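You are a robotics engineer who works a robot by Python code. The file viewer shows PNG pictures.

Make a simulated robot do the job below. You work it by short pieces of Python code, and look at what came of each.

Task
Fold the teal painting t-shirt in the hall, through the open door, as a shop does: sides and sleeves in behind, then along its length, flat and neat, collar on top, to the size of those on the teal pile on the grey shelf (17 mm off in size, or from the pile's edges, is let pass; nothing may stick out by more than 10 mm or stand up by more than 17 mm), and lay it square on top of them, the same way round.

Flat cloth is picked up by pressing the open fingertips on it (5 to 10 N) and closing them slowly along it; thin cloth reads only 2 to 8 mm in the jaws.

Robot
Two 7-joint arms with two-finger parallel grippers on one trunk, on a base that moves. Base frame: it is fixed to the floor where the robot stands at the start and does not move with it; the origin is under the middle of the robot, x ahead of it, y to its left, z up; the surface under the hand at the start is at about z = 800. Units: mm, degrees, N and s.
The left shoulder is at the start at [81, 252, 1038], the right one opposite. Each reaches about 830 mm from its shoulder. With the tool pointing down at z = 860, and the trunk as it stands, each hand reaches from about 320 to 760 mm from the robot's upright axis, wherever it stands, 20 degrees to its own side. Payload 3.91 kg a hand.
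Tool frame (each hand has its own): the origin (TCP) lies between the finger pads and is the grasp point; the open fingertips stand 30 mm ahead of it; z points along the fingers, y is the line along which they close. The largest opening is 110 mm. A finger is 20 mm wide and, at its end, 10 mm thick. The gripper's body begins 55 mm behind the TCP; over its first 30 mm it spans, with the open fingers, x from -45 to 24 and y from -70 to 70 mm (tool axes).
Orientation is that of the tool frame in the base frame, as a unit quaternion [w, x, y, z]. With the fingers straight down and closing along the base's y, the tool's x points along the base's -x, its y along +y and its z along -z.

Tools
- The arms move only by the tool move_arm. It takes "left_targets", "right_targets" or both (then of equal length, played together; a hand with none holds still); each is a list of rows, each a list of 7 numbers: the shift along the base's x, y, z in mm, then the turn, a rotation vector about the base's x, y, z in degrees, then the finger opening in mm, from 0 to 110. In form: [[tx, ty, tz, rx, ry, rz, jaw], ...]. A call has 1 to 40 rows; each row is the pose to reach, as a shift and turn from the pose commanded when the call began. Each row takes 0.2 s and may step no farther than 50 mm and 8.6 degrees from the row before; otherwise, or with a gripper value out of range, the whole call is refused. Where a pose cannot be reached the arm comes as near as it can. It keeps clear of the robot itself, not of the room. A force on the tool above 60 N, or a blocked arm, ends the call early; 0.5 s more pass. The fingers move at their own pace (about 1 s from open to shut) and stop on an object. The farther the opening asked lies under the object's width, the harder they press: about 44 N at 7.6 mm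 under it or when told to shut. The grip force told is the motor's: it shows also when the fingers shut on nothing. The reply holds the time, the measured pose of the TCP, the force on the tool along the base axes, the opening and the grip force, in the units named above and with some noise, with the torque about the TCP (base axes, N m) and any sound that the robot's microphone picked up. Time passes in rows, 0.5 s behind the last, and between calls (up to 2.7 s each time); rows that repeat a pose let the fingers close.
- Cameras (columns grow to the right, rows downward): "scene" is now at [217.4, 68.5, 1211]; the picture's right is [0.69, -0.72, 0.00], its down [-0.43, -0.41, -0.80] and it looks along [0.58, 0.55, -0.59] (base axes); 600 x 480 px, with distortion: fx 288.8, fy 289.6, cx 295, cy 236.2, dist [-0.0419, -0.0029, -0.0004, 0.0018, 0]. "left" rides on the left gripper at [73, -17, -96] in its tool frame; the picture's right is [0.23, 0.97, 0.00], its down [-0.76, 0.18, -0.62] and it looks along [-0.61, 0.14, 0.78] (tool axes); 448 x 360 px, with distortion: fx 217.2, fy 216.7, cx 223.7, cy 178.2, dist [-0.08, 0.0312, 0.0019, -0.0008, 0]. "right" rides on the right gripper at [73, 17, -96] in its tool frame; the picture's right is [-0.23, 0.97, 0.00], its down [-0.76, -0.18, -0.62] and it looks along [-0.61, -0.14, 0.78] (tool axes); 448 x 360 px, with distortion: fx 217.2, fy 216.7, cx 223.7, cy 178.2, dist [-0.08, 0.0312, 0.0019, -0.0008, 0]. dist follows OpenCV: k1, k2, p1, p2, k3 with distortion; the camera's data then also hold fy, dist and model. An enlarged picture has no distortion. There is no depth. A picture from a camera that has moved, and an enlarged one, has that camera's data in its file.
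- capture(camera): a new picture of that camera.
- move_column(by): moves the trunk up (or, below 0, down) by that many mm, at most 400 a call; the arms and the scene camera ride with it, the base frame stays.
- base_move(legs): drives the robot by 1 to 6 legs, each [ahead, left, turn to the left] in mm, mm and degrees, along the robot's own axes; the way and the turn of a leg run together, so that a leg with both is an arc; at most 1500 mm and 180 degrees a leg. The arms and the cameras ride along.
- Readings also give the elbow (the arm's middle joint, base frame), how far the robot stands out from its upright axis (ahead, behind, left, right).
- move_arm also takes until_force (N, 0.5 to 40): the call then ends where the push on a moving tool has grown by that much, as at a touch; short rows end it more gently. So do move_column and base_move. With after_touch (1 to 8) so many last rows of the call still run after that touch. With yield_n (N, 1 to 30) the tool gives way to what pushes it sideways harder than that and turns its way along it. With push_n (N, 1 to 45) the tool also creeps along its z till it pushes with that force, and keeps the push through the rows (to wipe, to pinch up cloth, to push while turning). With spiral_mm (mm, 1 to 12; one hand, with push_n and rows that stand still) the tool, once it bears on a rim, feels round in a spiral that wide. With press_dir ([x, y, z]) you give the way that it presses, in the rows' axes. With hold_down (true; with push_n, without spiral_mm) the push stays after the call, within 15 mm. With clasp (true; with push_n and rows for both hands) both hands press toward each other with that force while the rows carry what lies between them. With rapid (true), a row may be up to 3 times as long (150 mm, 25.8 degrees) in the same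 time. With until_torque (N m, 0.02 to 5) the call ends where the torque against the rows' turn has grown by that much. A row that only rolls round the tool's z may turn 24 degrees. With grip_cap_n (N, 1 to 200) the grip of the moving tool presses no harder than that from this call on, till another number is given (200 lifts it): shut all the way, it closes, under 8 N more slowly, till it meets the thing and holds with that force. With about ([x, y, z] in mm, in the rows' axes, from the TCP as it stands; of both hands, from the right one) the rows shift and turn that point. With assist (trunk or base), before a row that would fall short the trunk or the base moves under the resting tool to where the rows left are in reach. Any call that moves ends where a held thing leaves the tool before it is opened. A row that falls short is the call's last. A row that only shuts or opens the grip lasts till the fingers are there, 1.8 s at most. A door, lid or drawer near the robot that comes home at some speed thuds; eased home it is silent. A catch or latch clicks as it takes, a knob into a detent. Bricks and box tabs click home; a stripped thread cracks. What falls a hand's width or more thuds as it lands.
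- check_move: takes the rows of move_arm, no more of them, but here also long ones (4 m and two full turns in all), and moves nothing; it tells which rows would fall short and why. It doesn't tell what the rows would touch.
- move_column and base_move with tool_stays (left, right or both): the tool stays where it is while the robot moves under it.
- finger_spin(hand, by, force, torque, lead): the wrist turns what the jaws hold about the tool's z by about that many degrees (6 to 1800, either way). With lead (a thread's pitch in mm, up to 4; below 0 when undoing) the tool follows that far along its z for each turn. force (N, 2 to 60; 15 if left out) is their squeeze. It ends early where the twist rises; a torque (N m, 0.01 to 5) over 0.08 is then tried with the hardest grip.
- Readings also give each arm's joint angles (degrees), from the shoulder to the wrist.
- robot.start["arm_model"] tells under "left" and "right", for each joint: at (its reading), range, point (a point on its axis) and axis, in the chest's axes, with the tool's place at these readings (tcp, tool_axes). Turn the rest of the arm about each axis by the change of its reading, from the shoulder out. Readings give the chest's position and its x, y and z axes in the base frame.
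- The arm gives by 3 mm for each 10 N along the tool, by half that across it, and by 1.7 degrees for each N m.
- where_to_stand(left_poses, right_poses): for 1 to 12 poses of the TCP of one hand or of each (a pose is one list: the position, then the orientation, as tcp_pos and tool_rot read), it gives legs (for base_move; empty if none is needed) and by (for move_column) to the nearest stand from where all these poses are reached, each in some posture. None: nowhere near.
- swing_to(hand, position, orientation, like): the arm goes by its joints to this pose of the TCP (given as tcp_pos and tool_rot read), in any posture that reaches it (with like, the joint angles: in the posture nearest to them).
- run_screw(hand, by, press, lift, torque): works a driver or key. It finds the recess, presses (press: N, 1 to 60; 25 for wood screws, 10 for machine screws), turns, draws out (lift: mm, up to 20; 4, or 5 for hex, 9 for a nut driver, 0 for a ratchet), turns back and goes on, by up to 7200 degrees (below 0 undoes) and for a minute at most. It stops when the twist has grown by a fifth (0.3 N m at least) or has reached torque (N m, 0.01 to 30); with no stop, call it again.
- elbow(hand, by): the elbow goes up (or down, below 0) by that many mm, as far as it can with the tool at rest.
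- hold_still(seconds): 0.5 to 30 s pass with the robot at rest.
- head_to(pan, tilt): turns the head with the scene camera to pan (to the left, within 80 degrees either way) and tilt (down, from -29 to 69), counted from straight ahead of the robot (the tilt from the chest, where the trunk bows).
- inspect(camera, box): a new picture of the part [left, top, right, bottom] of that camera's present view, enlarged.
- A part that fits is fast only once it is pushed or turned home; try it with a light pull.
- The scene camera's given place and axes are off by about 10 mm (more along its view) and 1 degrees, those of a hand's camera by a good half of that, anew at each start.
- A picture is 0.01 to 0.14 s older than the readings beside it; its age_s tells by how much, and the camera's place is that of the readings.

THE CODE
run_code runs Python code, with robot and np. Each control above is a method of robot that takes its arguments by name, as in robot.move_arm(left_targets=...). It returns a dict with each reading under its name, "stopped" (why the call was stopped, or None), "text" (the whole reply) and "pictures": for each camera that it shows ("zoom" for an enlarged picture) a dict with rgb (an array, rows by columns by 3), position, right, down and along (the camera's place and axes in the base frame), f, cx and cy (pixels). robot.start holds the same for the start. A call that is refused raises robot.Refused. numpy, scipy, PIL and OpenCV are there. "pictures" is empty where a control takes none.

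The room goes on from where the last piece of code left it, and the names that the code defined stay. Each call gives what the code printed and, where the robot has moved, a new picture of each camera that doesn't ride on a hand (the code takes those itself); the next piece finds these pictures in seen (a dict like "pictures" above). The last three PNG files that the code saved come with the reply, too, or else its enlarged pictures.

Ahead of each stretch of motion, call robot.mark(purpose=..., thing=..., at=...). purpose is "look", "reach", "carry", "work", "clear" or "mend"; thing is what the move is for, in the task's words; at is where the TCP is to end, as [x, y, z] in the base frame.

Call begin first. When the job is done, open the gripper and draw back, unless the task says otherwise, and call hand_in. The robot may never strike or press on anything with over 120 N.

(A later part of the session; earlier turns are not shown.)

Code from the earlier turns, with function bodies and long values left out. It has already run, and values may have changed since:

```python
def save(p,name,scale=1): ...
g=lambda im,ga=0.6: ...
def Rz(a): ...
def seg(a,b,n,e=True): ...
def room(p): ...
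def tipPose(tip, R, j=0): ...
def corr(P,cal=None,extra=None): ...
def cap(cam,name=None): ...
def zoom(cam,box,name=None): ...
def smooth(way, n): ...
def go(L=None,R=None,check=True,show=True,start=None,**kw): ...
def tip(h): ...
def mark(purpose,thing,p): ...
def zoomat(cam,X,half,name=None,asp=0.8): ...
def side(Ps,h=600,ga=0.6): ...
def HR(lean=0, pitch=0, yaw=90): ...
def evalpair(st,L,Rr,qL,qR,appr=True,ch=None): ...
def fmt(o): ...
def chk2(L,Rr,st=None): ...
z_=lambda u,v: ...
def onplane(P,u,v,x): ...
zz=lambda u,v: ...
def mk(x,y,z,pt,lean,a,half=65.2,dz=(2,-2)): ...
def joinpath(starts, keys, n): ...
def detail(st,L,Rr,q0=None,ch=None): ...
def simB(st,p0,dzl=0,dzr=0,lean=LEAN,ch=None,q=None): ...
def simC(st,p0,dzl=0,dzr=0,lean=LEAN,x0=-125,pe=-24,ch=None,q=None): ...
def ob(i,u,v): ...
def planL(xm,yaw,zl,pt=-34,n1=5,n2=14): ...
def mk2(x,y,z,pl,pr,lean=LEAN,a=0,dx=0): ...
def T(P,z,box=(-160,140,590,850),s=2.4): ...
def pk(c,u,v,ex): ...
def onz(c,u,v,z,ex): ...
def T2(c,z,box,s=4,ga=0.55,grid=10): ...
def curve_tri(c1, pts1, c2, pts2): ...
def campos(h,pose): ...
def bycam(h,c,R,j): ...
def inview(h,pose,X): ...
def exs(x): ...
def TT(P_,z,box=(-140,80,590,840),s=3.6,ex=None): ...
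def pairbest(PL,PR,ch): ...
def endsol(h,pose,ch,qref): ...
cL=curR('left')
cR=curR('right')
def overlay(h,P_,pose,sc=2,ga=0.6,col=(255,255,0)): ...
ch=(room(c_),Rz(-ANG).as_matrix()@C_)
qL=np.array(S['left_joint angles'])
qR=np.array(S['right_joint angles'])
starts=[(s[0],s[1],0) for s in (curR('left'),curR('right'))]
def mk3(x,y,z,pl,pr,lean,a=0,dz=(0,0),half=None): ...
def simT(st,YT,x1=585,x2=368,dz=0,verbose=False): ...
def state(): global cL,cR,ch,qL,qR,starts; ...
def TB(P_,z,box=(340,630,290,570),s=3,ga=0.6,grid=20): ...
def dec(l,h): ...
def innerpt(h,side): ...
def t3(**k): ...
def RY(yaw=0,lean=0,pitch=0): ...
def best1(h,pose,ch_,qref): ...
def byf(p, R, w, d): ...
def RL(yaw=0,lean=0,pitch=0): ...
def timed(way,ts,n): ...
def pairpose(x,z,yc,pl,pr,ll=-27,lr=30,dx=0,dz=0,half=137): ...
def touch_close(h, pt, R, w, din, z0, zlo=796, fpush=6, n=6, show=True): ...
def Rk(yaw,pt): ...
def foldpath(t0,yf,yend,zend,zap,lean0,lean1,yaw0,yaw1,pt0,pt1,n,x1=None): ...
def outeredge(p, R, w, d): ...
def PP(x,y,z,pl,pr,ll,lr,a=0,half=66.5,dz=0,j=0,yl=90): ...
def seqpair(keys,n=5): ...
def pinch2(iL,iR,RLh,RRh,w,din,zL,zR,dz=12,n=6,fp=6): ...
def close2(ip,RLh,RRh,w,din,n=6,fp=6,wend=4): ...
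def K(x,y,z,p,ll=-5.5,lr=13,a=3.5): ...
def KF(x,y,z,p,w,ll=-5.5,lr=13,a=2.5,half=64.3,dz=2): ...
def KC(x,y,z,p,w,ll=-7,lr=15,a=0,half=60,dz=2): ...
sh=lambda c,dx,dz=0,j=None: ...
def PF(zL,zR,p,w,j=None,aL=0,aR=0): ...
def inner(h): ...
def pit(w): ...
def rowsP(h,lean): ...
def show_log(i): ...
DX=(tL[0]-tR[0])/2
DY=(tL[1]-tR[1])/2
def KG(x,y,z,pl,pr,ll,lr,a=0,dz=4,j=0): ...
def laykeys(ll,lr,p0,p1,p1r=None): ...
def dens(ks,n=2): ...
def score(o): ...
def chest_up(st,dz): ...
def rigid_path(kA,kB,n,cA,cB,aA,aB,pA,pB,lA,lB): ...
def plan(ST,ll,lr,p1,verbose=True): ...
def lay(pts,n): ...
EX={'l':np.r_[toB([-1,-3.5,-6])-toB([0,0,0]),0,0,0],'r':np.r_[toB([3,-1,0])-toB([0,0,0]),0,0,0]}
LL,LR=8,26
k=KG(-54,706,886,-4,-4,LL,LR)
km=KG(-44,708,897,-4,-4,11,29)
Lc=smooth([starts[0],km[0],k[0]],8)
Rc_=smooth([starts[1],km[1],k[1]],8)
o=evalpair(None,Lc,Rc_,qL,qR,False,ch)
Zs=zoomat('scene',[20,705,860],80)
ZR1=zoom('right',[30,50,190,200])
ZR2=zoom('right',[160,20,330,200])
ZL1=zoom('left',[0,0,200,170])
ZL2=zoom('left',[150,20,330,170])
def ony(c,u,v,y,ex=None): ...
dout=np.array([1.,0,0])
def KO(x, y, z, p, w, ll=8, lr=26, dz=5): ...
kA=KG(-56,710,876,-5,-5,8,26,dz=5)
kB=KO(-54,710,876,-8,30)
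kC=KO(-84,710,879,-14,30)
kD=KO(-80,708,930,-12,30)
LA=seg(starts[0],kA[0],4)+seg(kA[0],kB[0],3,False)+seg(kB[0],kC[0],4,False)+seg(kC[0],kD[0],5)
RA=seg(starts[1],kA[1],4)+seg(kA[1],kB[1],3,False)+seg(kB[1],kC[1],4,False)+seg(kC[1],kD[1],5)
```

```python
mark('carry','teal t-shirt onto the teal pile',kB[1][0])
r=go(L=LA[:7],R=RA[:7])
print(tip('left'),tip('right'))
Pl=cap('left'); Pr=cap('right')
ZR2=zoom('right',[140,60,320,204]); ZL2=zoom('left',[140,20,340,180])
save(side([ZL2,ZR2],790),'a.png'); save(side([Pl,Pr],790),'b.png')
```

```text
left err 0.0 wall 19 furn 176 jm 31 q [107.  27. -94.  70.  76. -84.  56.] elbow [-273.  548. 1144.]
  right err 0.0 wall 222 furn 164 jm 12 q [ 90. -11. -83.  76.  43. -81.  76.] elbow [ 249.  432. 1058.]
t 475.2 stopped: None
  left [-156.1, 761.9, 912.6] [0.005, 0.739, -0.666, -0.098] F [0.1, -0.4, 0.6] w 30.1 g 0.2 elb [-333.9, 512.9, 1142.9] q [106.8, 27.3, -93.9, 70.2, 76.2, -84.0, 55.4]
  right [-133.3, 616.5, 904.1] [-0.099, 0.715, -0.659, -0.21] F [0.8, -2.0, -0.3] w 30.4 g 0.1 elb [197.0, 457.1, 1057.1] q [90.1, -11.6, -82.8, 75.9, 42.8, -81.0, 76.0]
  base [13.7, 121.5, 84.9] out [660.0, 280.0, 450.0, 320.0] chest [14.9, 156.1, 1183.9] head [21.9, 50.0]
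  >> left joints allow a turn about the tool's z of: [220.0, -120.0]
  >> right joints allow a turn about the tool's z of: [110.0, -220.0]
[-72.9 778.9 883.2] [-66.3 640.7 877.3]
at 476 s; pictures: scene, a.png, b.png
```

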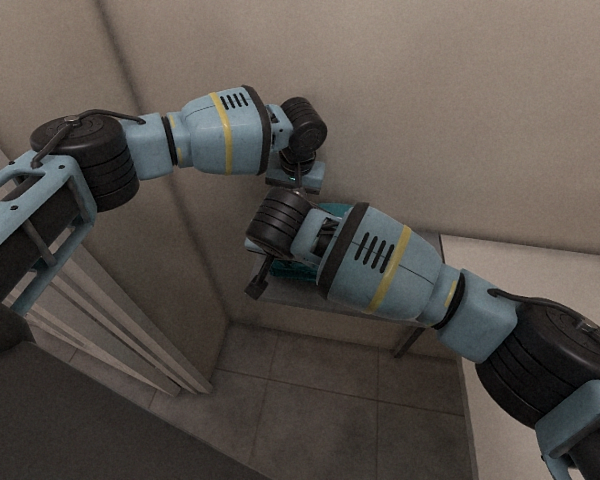

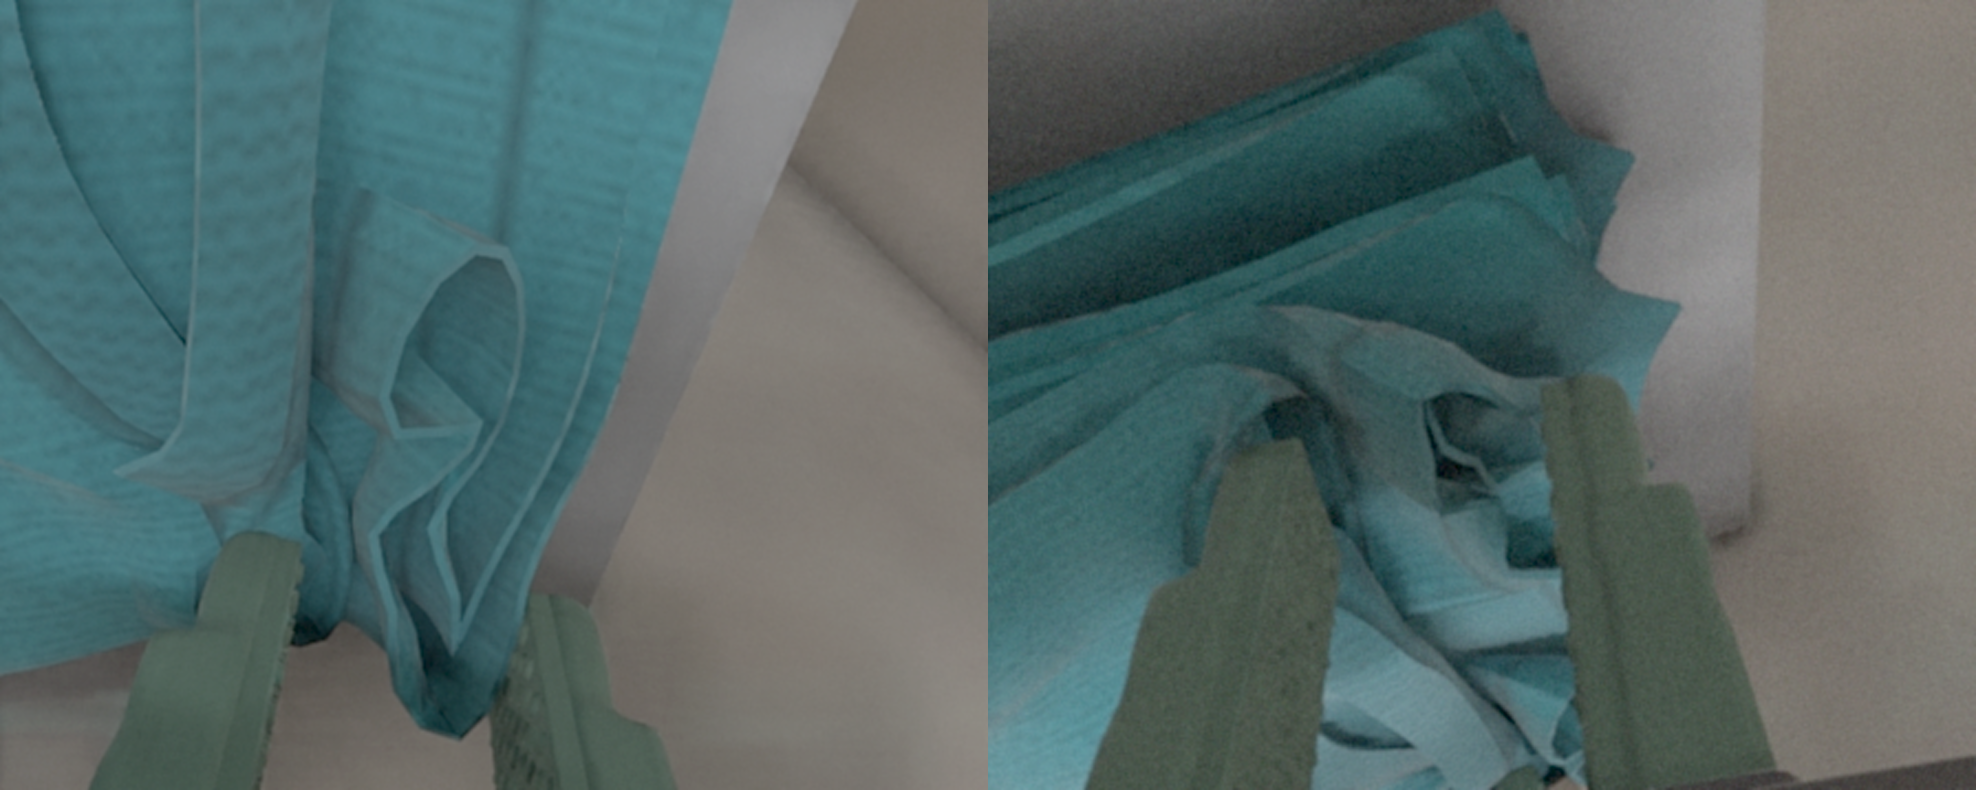

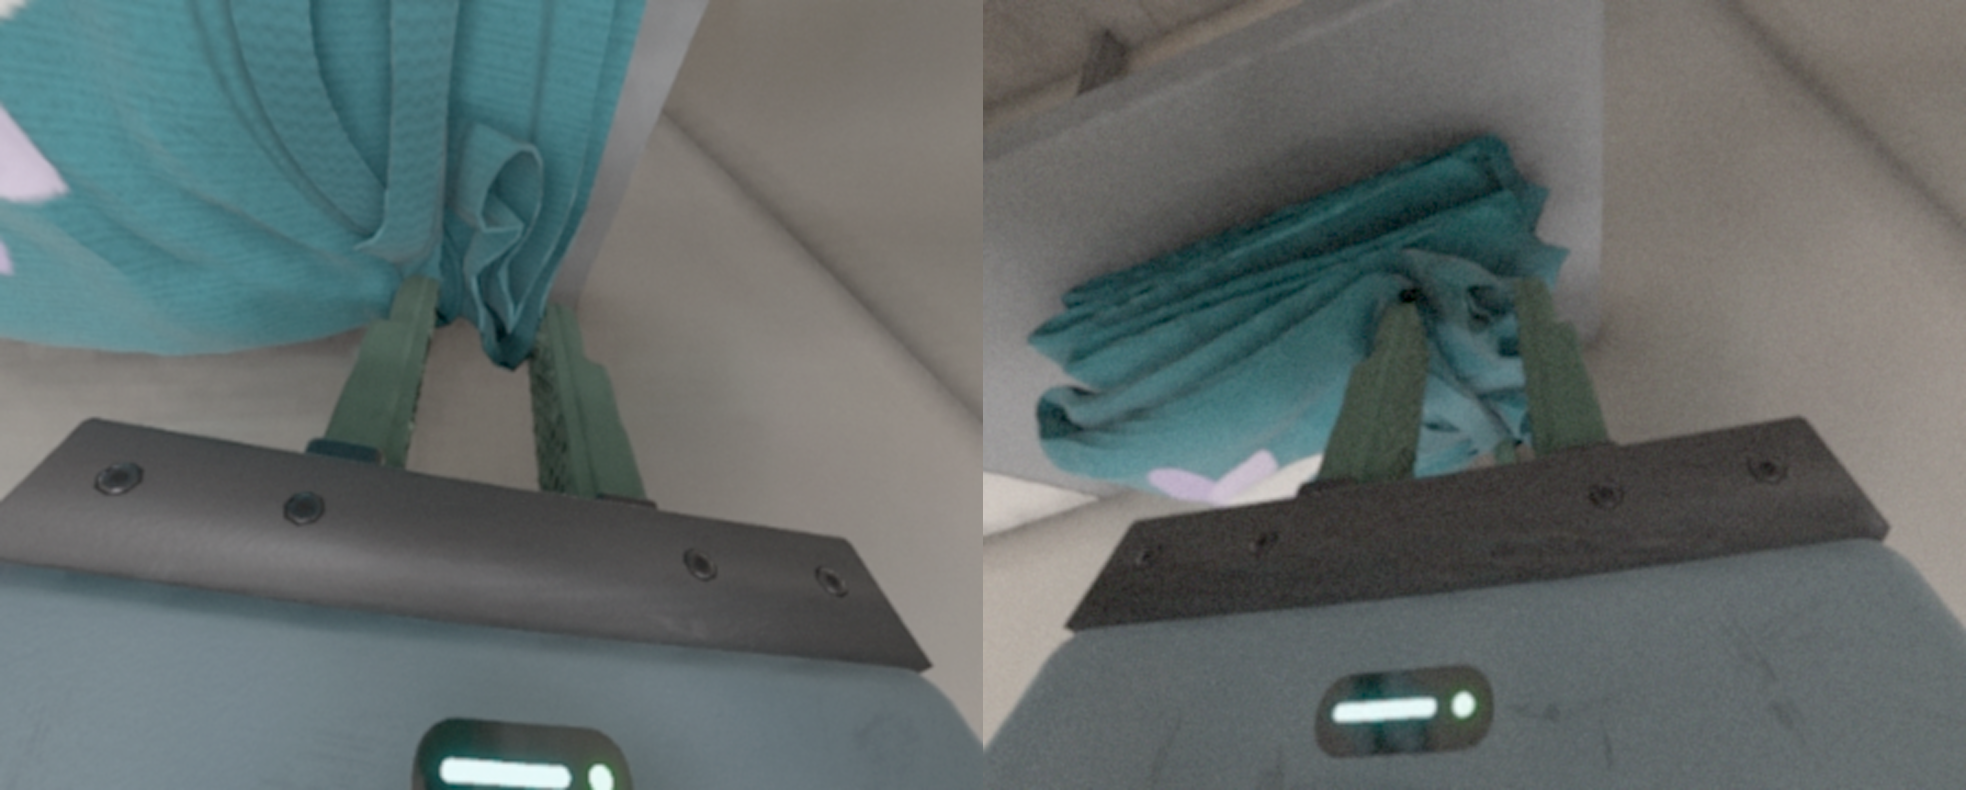

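```python
state()
kC=KO(-90,710,877,-14,30)
kD=KO(-88,706,925,-12,30)
LB=seg(cL,kC[0],5,False)+seg(kC[0],kD[0],5); RB=seg(cR,kC[1],5,False)+seg(kC[1],kD[1],5)
print(fmt(evalpair(None,LB,RB,qL,qR,False,ch)))
mark('clear','teal t-shirt: lay its collar edge over',kD[1][0])
r=go(L=LB,R=RB)
print(tip('left'),tip('right'))
Pl=cap('left'); Pr=cap('right')
ZR2=zoom('right',[30,10,300,226]); ZL2=zoom('left',[40,0,300,208])
save(side([ZL2,ZR2],790),'a.png'); save(side([Pl,Pr],790),'b.png')
save(np.hstack([TB(Z,868,box=(-150,130,590,830),s=3) for Z in(Pl,Pr)]),'c.png')
```

```text
l err 0 jm 24 wall 19 furn 175 body 226 | r err 0 jm 8 wall 181 furn 162 body 155 | pair 14
  left err 0.1 wall 19 furn 175 jm 24 q [112.  31. -94.  75.  77. -91.  55.] elbow [-295.  545. 1170.]
  right err 0.2 wall 222 furn 162 jm 8 q [ 93. -15. -79.  75.  45. -83.  77.] elbow [ 229.  436. 1077.]
t 478.0 stopped: None
  left [-185.8, 753.9, 961.7] [0.033, 0.736, -0.665, -0.12] F [-0.1, -0.4, 0.2] w 29.7 g 0.0 elb [-353.9, 507.8, 1170.1] q [112.0, 31.0, -94.3, 74.8, 77.5, -90.7, 54.9]
  right [-163.9, 609.2, 955.0] [-0.073, 0.707, -0.662, -0.237] F [0.7, -1.6, -1.1] w 30.4 g 0.1 elb [178.0, 458.9, 1077.0] q [93.1, -15.1, -78.6, 75.7, 44.8, -82.6, 77.4]
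  base [13.7, 121.5, 84.9] out [660.0, 280.0, 470.0, 320.0] chest [14.9, 156.0, 1184.0] head [21.9, 50.0]
  >> left joints allow a turn about the tool's z of: [220.0, -120.0]
  >> right joints allow a turn about the tool's z of: [70.0, -190.0]
[-105.5  774.1  932.6] [-99.6 637.1 928.7]
at 478 s; pictures: scene, a.png, b.png, c.png
```

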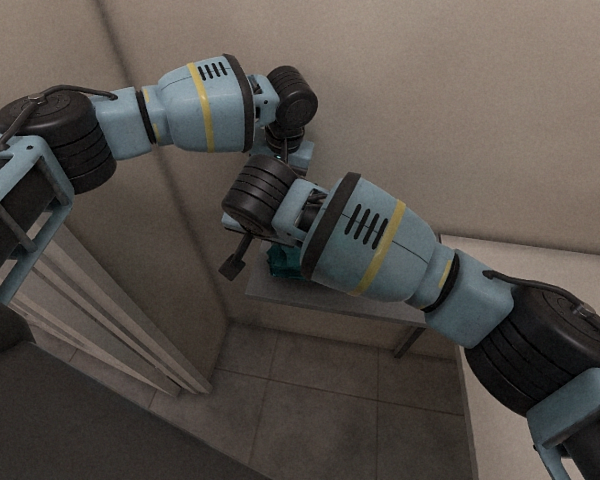

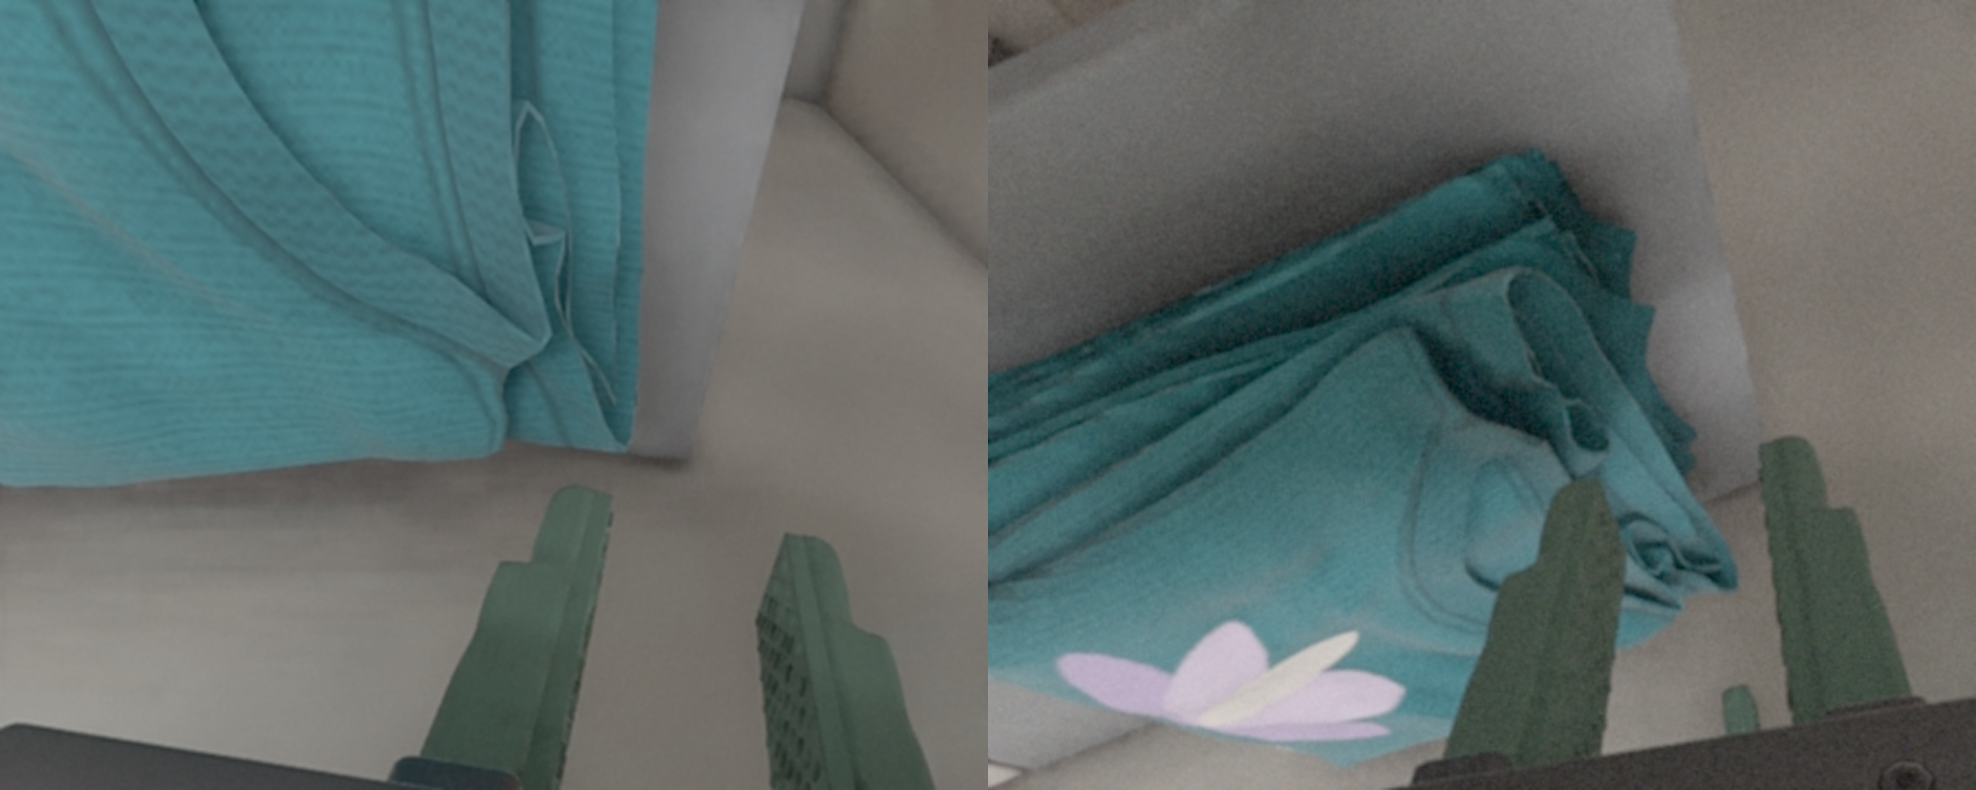

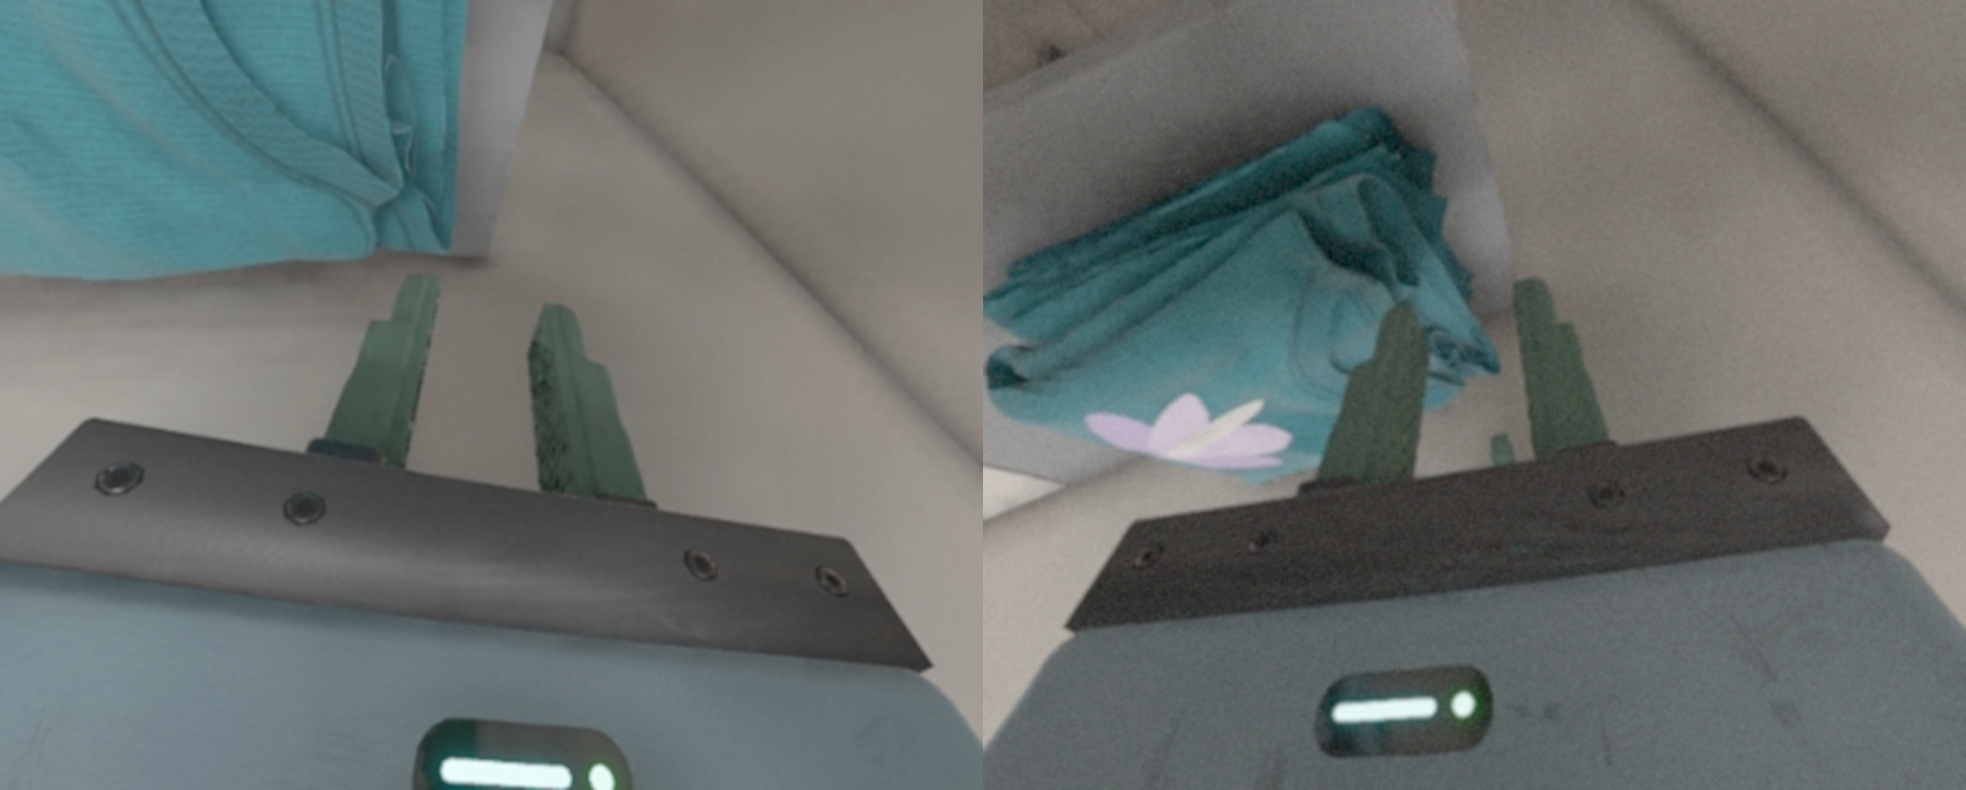

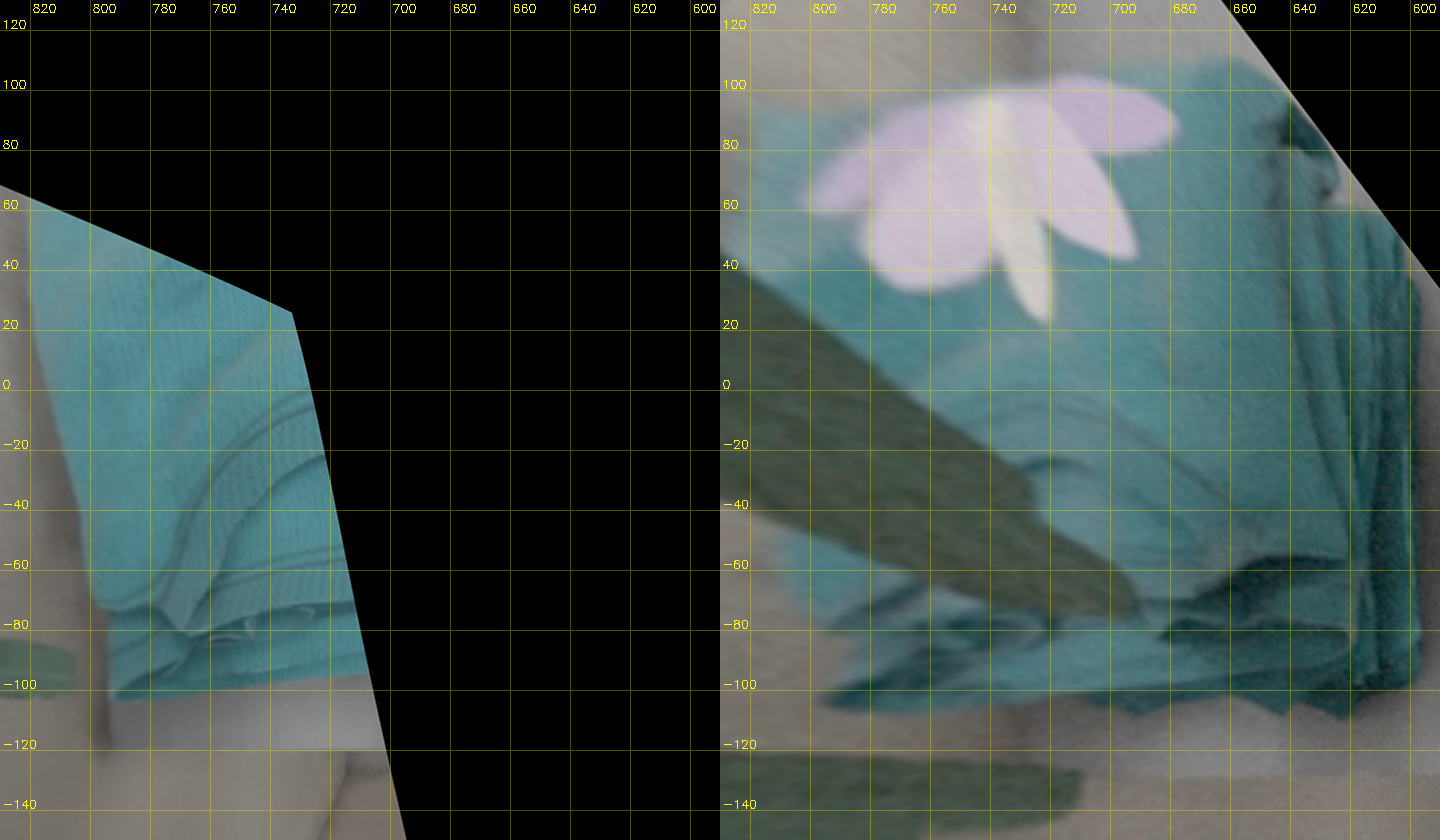

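```python
ZRa=zoom('right',[125,65,215,145]); ZRb=zoom('right',[170,125,250,195]); ZLa=zoom('left',[140,10,230,125])
save(side([ZRa,ZRb],790),'a.png'); save(g(ZLa['rgb']),'b.png',1000/ZLa['rgb'].shape[0])
for c in(Pl,Pr): print(np.round(room(corr(c)['position'])))
PZ={'l':(ZL2,790),'r':(ZR2,790)}
print('far collar tip',t3(l=(548,335),r=(1683-988,603)))
print('hem far corner',t3(l=(628,447),r=(1738-988,588)))
print('shelf corner',onz('l',690,462,797,EX),onz('r',1762-988,482,797,EX))
```

```text
[ -68.  689. 1043.]
[ -99.  512. 1016.]
far collar tip (array([-81. , 752.1, 887.7]), array([0.5, 0.5]))
hem far corner (array([-102.3,  780.9,  875.3]), array([0.4, 0.4]))
shelf corner [-140.5  829.7  797. ] [-135.5  832.9  797. ]
at 478 s; pictures: a.png, b.png
```

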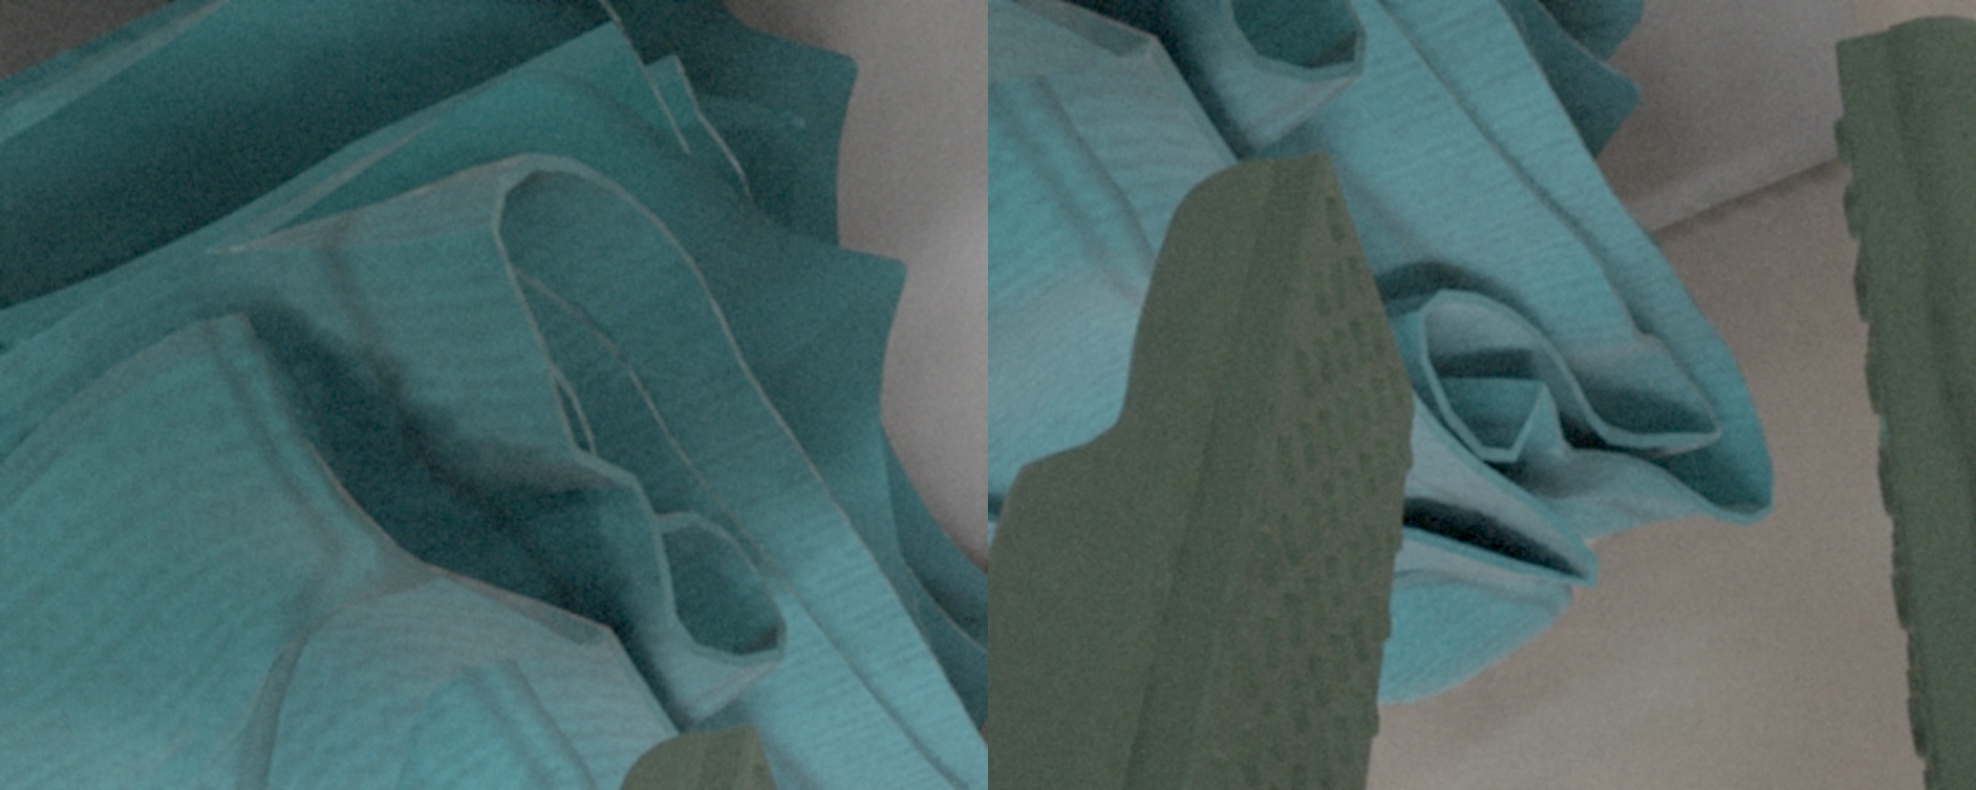

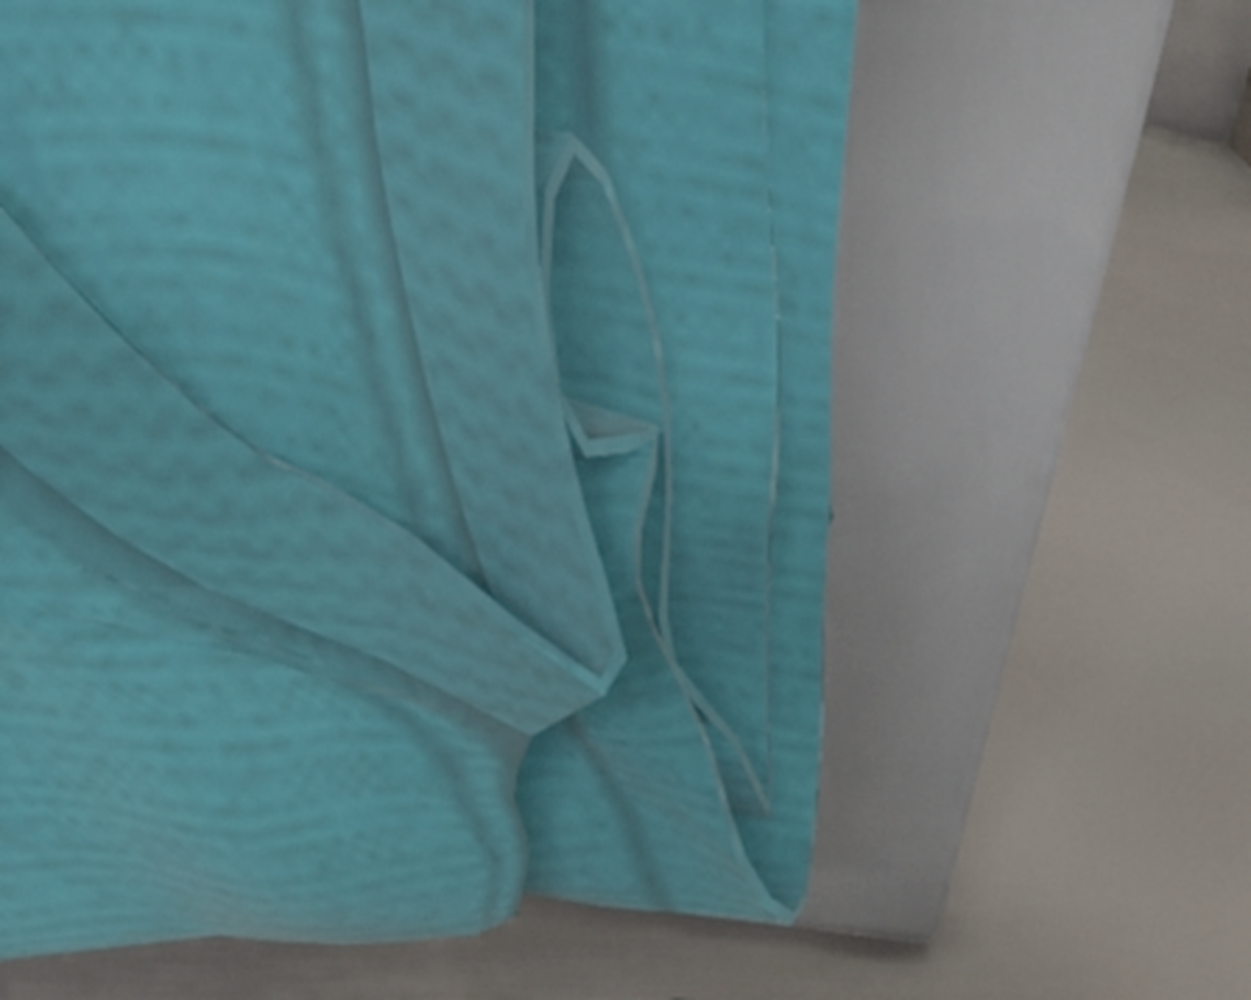

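```python
PZ={'l':(ZLa,1000),'r':(ZRb,790)}
print('far tip a',t3(l=(604,692),r=(1592-988,582)),'b',t3(l=(624,657),r=(1592-988,555)))
print('far sh corner',t3(l=(500,925),r=(1570-988,595)))
print('loop tip',t3(l=(572,135),r=(1440-988,292)))
print('loop kink1',t3(l=(585,452),r=(1512-988,460)),'kink2',t3(l=(660,428),r=(1540-988,382)))
print('inner corner',t3(l=(768,810),r=(1720-988,436)),'outer',t3(l=(795,920),r=(1760-988,518)))
print('hem edge notch',t3(l=(778,316),r=(1605-988,268)))
PZ={'r':(ZRa,790)}
for nm,u,v in[('near tip',440,580),('band kink',610,628),('neck seam',400,555),('near sh corner',243,315),('hem corner top',497,220),('hem corner',535,155),('near loop',780,655),('near loop kink',635,485),('pile sh',612,22)]:
    print(nm,[np.round(onz('r',u,v,z,EX)[:2]).tolist() for z in(850,860,870,880,890)])
PZ={'l':(Pl,790),'r':(Pr,790)}
print([np.round(onz('l',385,5,z,EX)) for z in(875,885)])
```

```text
far tip a (array([-79.8, 753.8, 890.4]), array([0.4, 0.4])) b (array([-81.1, 751.4, 888.5]), array([0.2, 0.2]))
far sh corner (array([-73.5, 787.6, 873.5]), array([1.2, 1.2]))
loop tip (array([-76.2, 720.4, 869.2]), array([1.5, 1.5]))
loop kink1 (array([-77.2, 738.9, 880.6]), array([0.2, 0.2])) kink2 (array([-83.3, 738.4, 872.9]), array([0., 0.]))
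inner corner (array([-99.3, 774.5, 867.2]), array([0.7, 0.7])) outer (array([-101.2,  780.7,  877. ]), array([0.3, 0.3]))
hem edge notch (array([-93.5, 729.9, 867.6]), array([1., 1.]))
near tip [[-49.0, 674.0], [-52.0, 664.0], [-55.0, 654.0], [-58.0, 644.0], [-60.0, 634.0]]
band kink [[-62.0, 690.0], [-64.0, 680.0], [-66.0, 669.0], [-68.0, 658.0], [-70.0, 647.0]]
neck seam [[-47.0, 668.0], [-50.0, 659.0], [-53.0, 649.0], [-56.0, 640.0], [-59.0, 630.0]]
near sh corner [[-49.0, 635.0], [-51.0, 627.0], [-54.0, 620.0], [-57.0, 612.0], [-60.0, 605.0]]
hem corner top [[-73.0, 636.0], [-75.0, 628.0], [-76.0, 621.0], [-77.0, 613.0], [-79.0, 606.0]]
hem corner [[-79.0, 631.0], [-80.0, 624.0], [-81.0, 617.0], [-82.0, 610.0], [-83.0, 602.0]]
near loop [[-79.0, 706.0], [-80.0, 694.0], [-81.0, 682.0], [-82.0, 671.0], [-83.0, 659.0]]
near loop kink [[-73.0, 672.0], [-74.0, 662.0], [-76.0, 652.0], [-77.0, 643.0], [-78.0, 633.0]]
pile sh [[-90.0, 623.0], [-91.0, 616.0], [-91.0, 609.0], [-91.0, 602.0], [-92.0, 596.0]]
[array([-72., 708., 875.]), array([-72., 706., 885.])]
at 478 s; pictures: none, as the robot has not moved
```

```python
state()
OFF={'left':np.array([1,3.5,6.]),'right':np.array([-3,1,0.])}
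def TP(h,p,lean,pitch,w,a=0):  # centre between the fingertips, in measured (true) coordinates
    return tipPose(np.array(p,float)+OFF[h],Rz(a)*HR(lean,pitch),w)
def ttip(h): return np.round(tip(h)-OFF[h],1)
gL=np.array([-66,770,865.]); gR=np.array([-48,638,862.])
kL=TP('left',gL+[0,0,34],6,-3,28); kR=TP('right',gR+[0,0,34],27,0,28)
L1=seg(cL,kL,6); R1=seg(cR,kR,6)
fL=TP('left',gL,6,-3,28); fR=TP('right',gR,27,0,28)
print(fmt(evalpair(None,L1+[fL],R1+[fR],qL,qR,False,ch)))
ZRa0,ZRb0,ZLa0,Pl0,Pr0=ZRa,ZRb,ZLa,Pl,Pr
mark('reach','teal t-shirt: its shoulder edges',fR[0])
r=go(L=L1,R=R1)
print(ttip('left'),ttip('right'))
Pl=cap('left'); Pr=cap('right')
ZLa=zoom('left',[160,50,290,154]); ZRa=zoom('right',[160,70,290,174])
save(np.hstack([overlay('left',ZLa,fL,2.2),overlay('right',ZRa,fR,2.2)]),'a.png'); save(side([Pl,Pr],790),'b.png')
```

```text
l err 0 jm 25 wall 17 furn 168 body 228 | r err 0 jm 8 wall 183 furn 154 body 155 | pair 15
  left err 0.1 wall 17 furn 198 jm 25 q [108.  29. -91.  72.  81. -84.  54.] elbow [-284.  546. 1150.]
  right err 0.2 wall 227 furn 182 jm 8 q [ 94. -13. -84.  76.  44. -88.  75.] elbow [ 240.  437. 1076.]
t 479.7 stopped: None
  left [-150.1, 758.7, 935.1] [-0.02, 0.743, -0.667, -0.057] F [-0.3, -0.6, 0.3] w 29.7 g 0.1 elb [-345.1, 510.2, 1148.1] q [107.6, 29.4, -90.5, 72.0, 79.9, -84.2, 54.4]
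  right [-121.0, 615.4, 922.2] [-0.156, 0.725, -0.649, -0.172] F [0.0, -1.5, -1.0] w 27.3 g 0.1 elb [189.2, 462.2, 1076.8] q [94.1, -13.2, -84.6, 75.9, 44.0, -88.1, 75.6]
  base [13.7, 121.5, 84.9] out [660.0, 280.0, 460.0, 320.0] chest [14.9, 156.1, 1183.7] head [21.9, 50.0]
  >> left joints allow a turn about the tool's z of: [220.0, -120.0]
  >> right joints allow a turn about the tool's z of: [110.0, -190.0]
[-65.6 770.7 899.3] [-47.4 637.7 895.4]
at 480 s; pictures: scene, a.png, b.png
```

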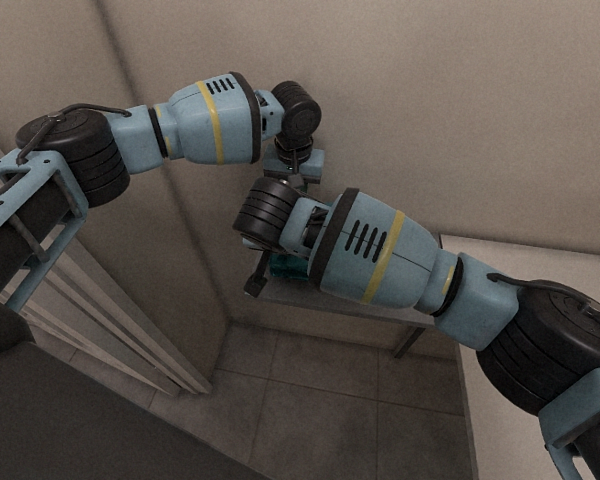

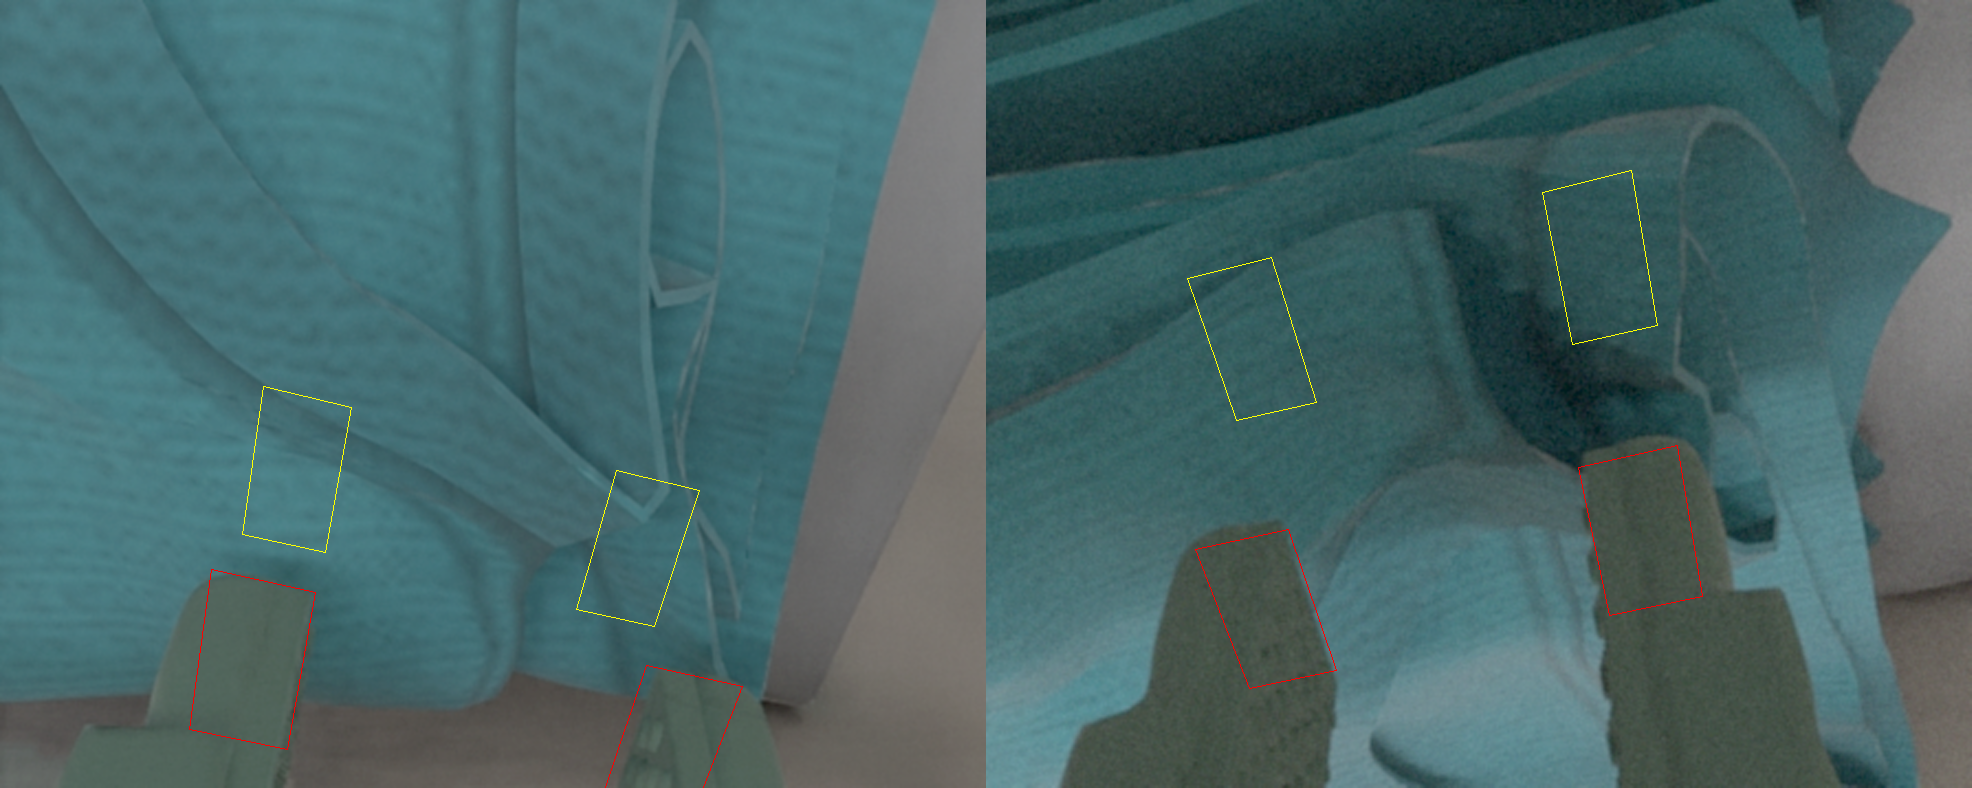

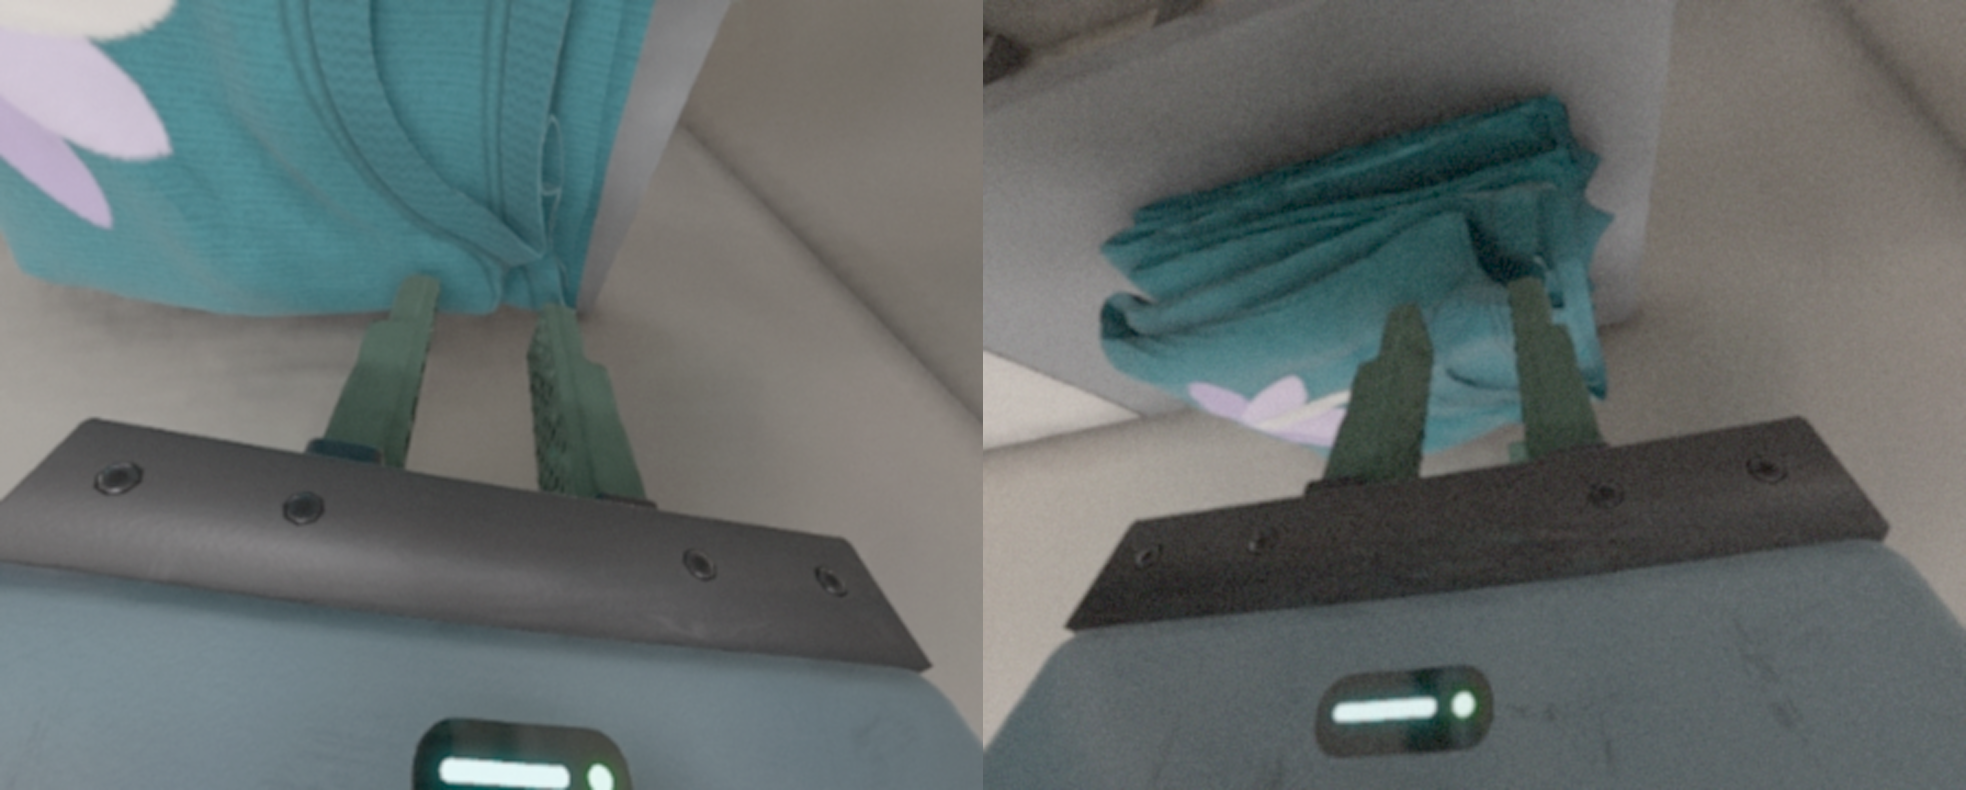

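```python
EX['r0']=EX['r']; EX['l0']=EX['l']
PZ={'r0':(ZRa0,790),'r':(ZRa,788),'l0':(ZLa0,1000),'l':(ZLa,788)}
for nm,a,b in[('near sh corner',(243,315),(1435-986,212)),('hem corner top',(497,220),(1690-986,150)),('near loop kink',(635,485),(1710-986,398)),('near loop',(780,655),(1775-986,548)),('tip',(440,580),(1470-986,462)),('neck seam',(400,555),(1520-986,445)),('pile collar',(905,265),(1950-986,218))]:
    print(nm,t3(r0=a,r=b))
for nm,a,b in[('far tip',(604,692),(645,520)),('neck seam',(528,735),(550,543)),('far sh corner',(500,925),(490,700))]:
    print(nm,t3(l0=a,l=b))
Zq=zoom('right',[185,95,260,155]); save(g(Zq['rgb']),'a.png',3)
```

```text
near sh corner (array([-52. , 625.5, 862.8]), array([0.3, 0.3]))
hem corner top (array([-75.9, 623.7, 865.5]), array([0.5, 0.5]))
near loop kink (array([-75.4, 652.4, 870.3]), array([0.4, 0.4]))
near loop (array([-80.8, 677.3, 874.6]), array([0.4, 0.4]))
tip (array([-49. , 667.3, 858.8]), array([2.7, 2.7]))
neck seam (array([-55.8, 639.5, 880.8]), array([0.5, 0.5]))
pile collar (array([-108.1,  666.4,  841.4]), array([0.2, 0.2]))
far tip (array([-79.8, 756.6, 884.6]), array([0.1, 0.1]))
neck seam (array([-74. , 767.2, 872.8]), array([0.1, 0.1]))
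far sh corner (array([-72.4, 787.9, 872.4]), array([0.1, 0.1]))
at 480 s; pictures: a.png
```

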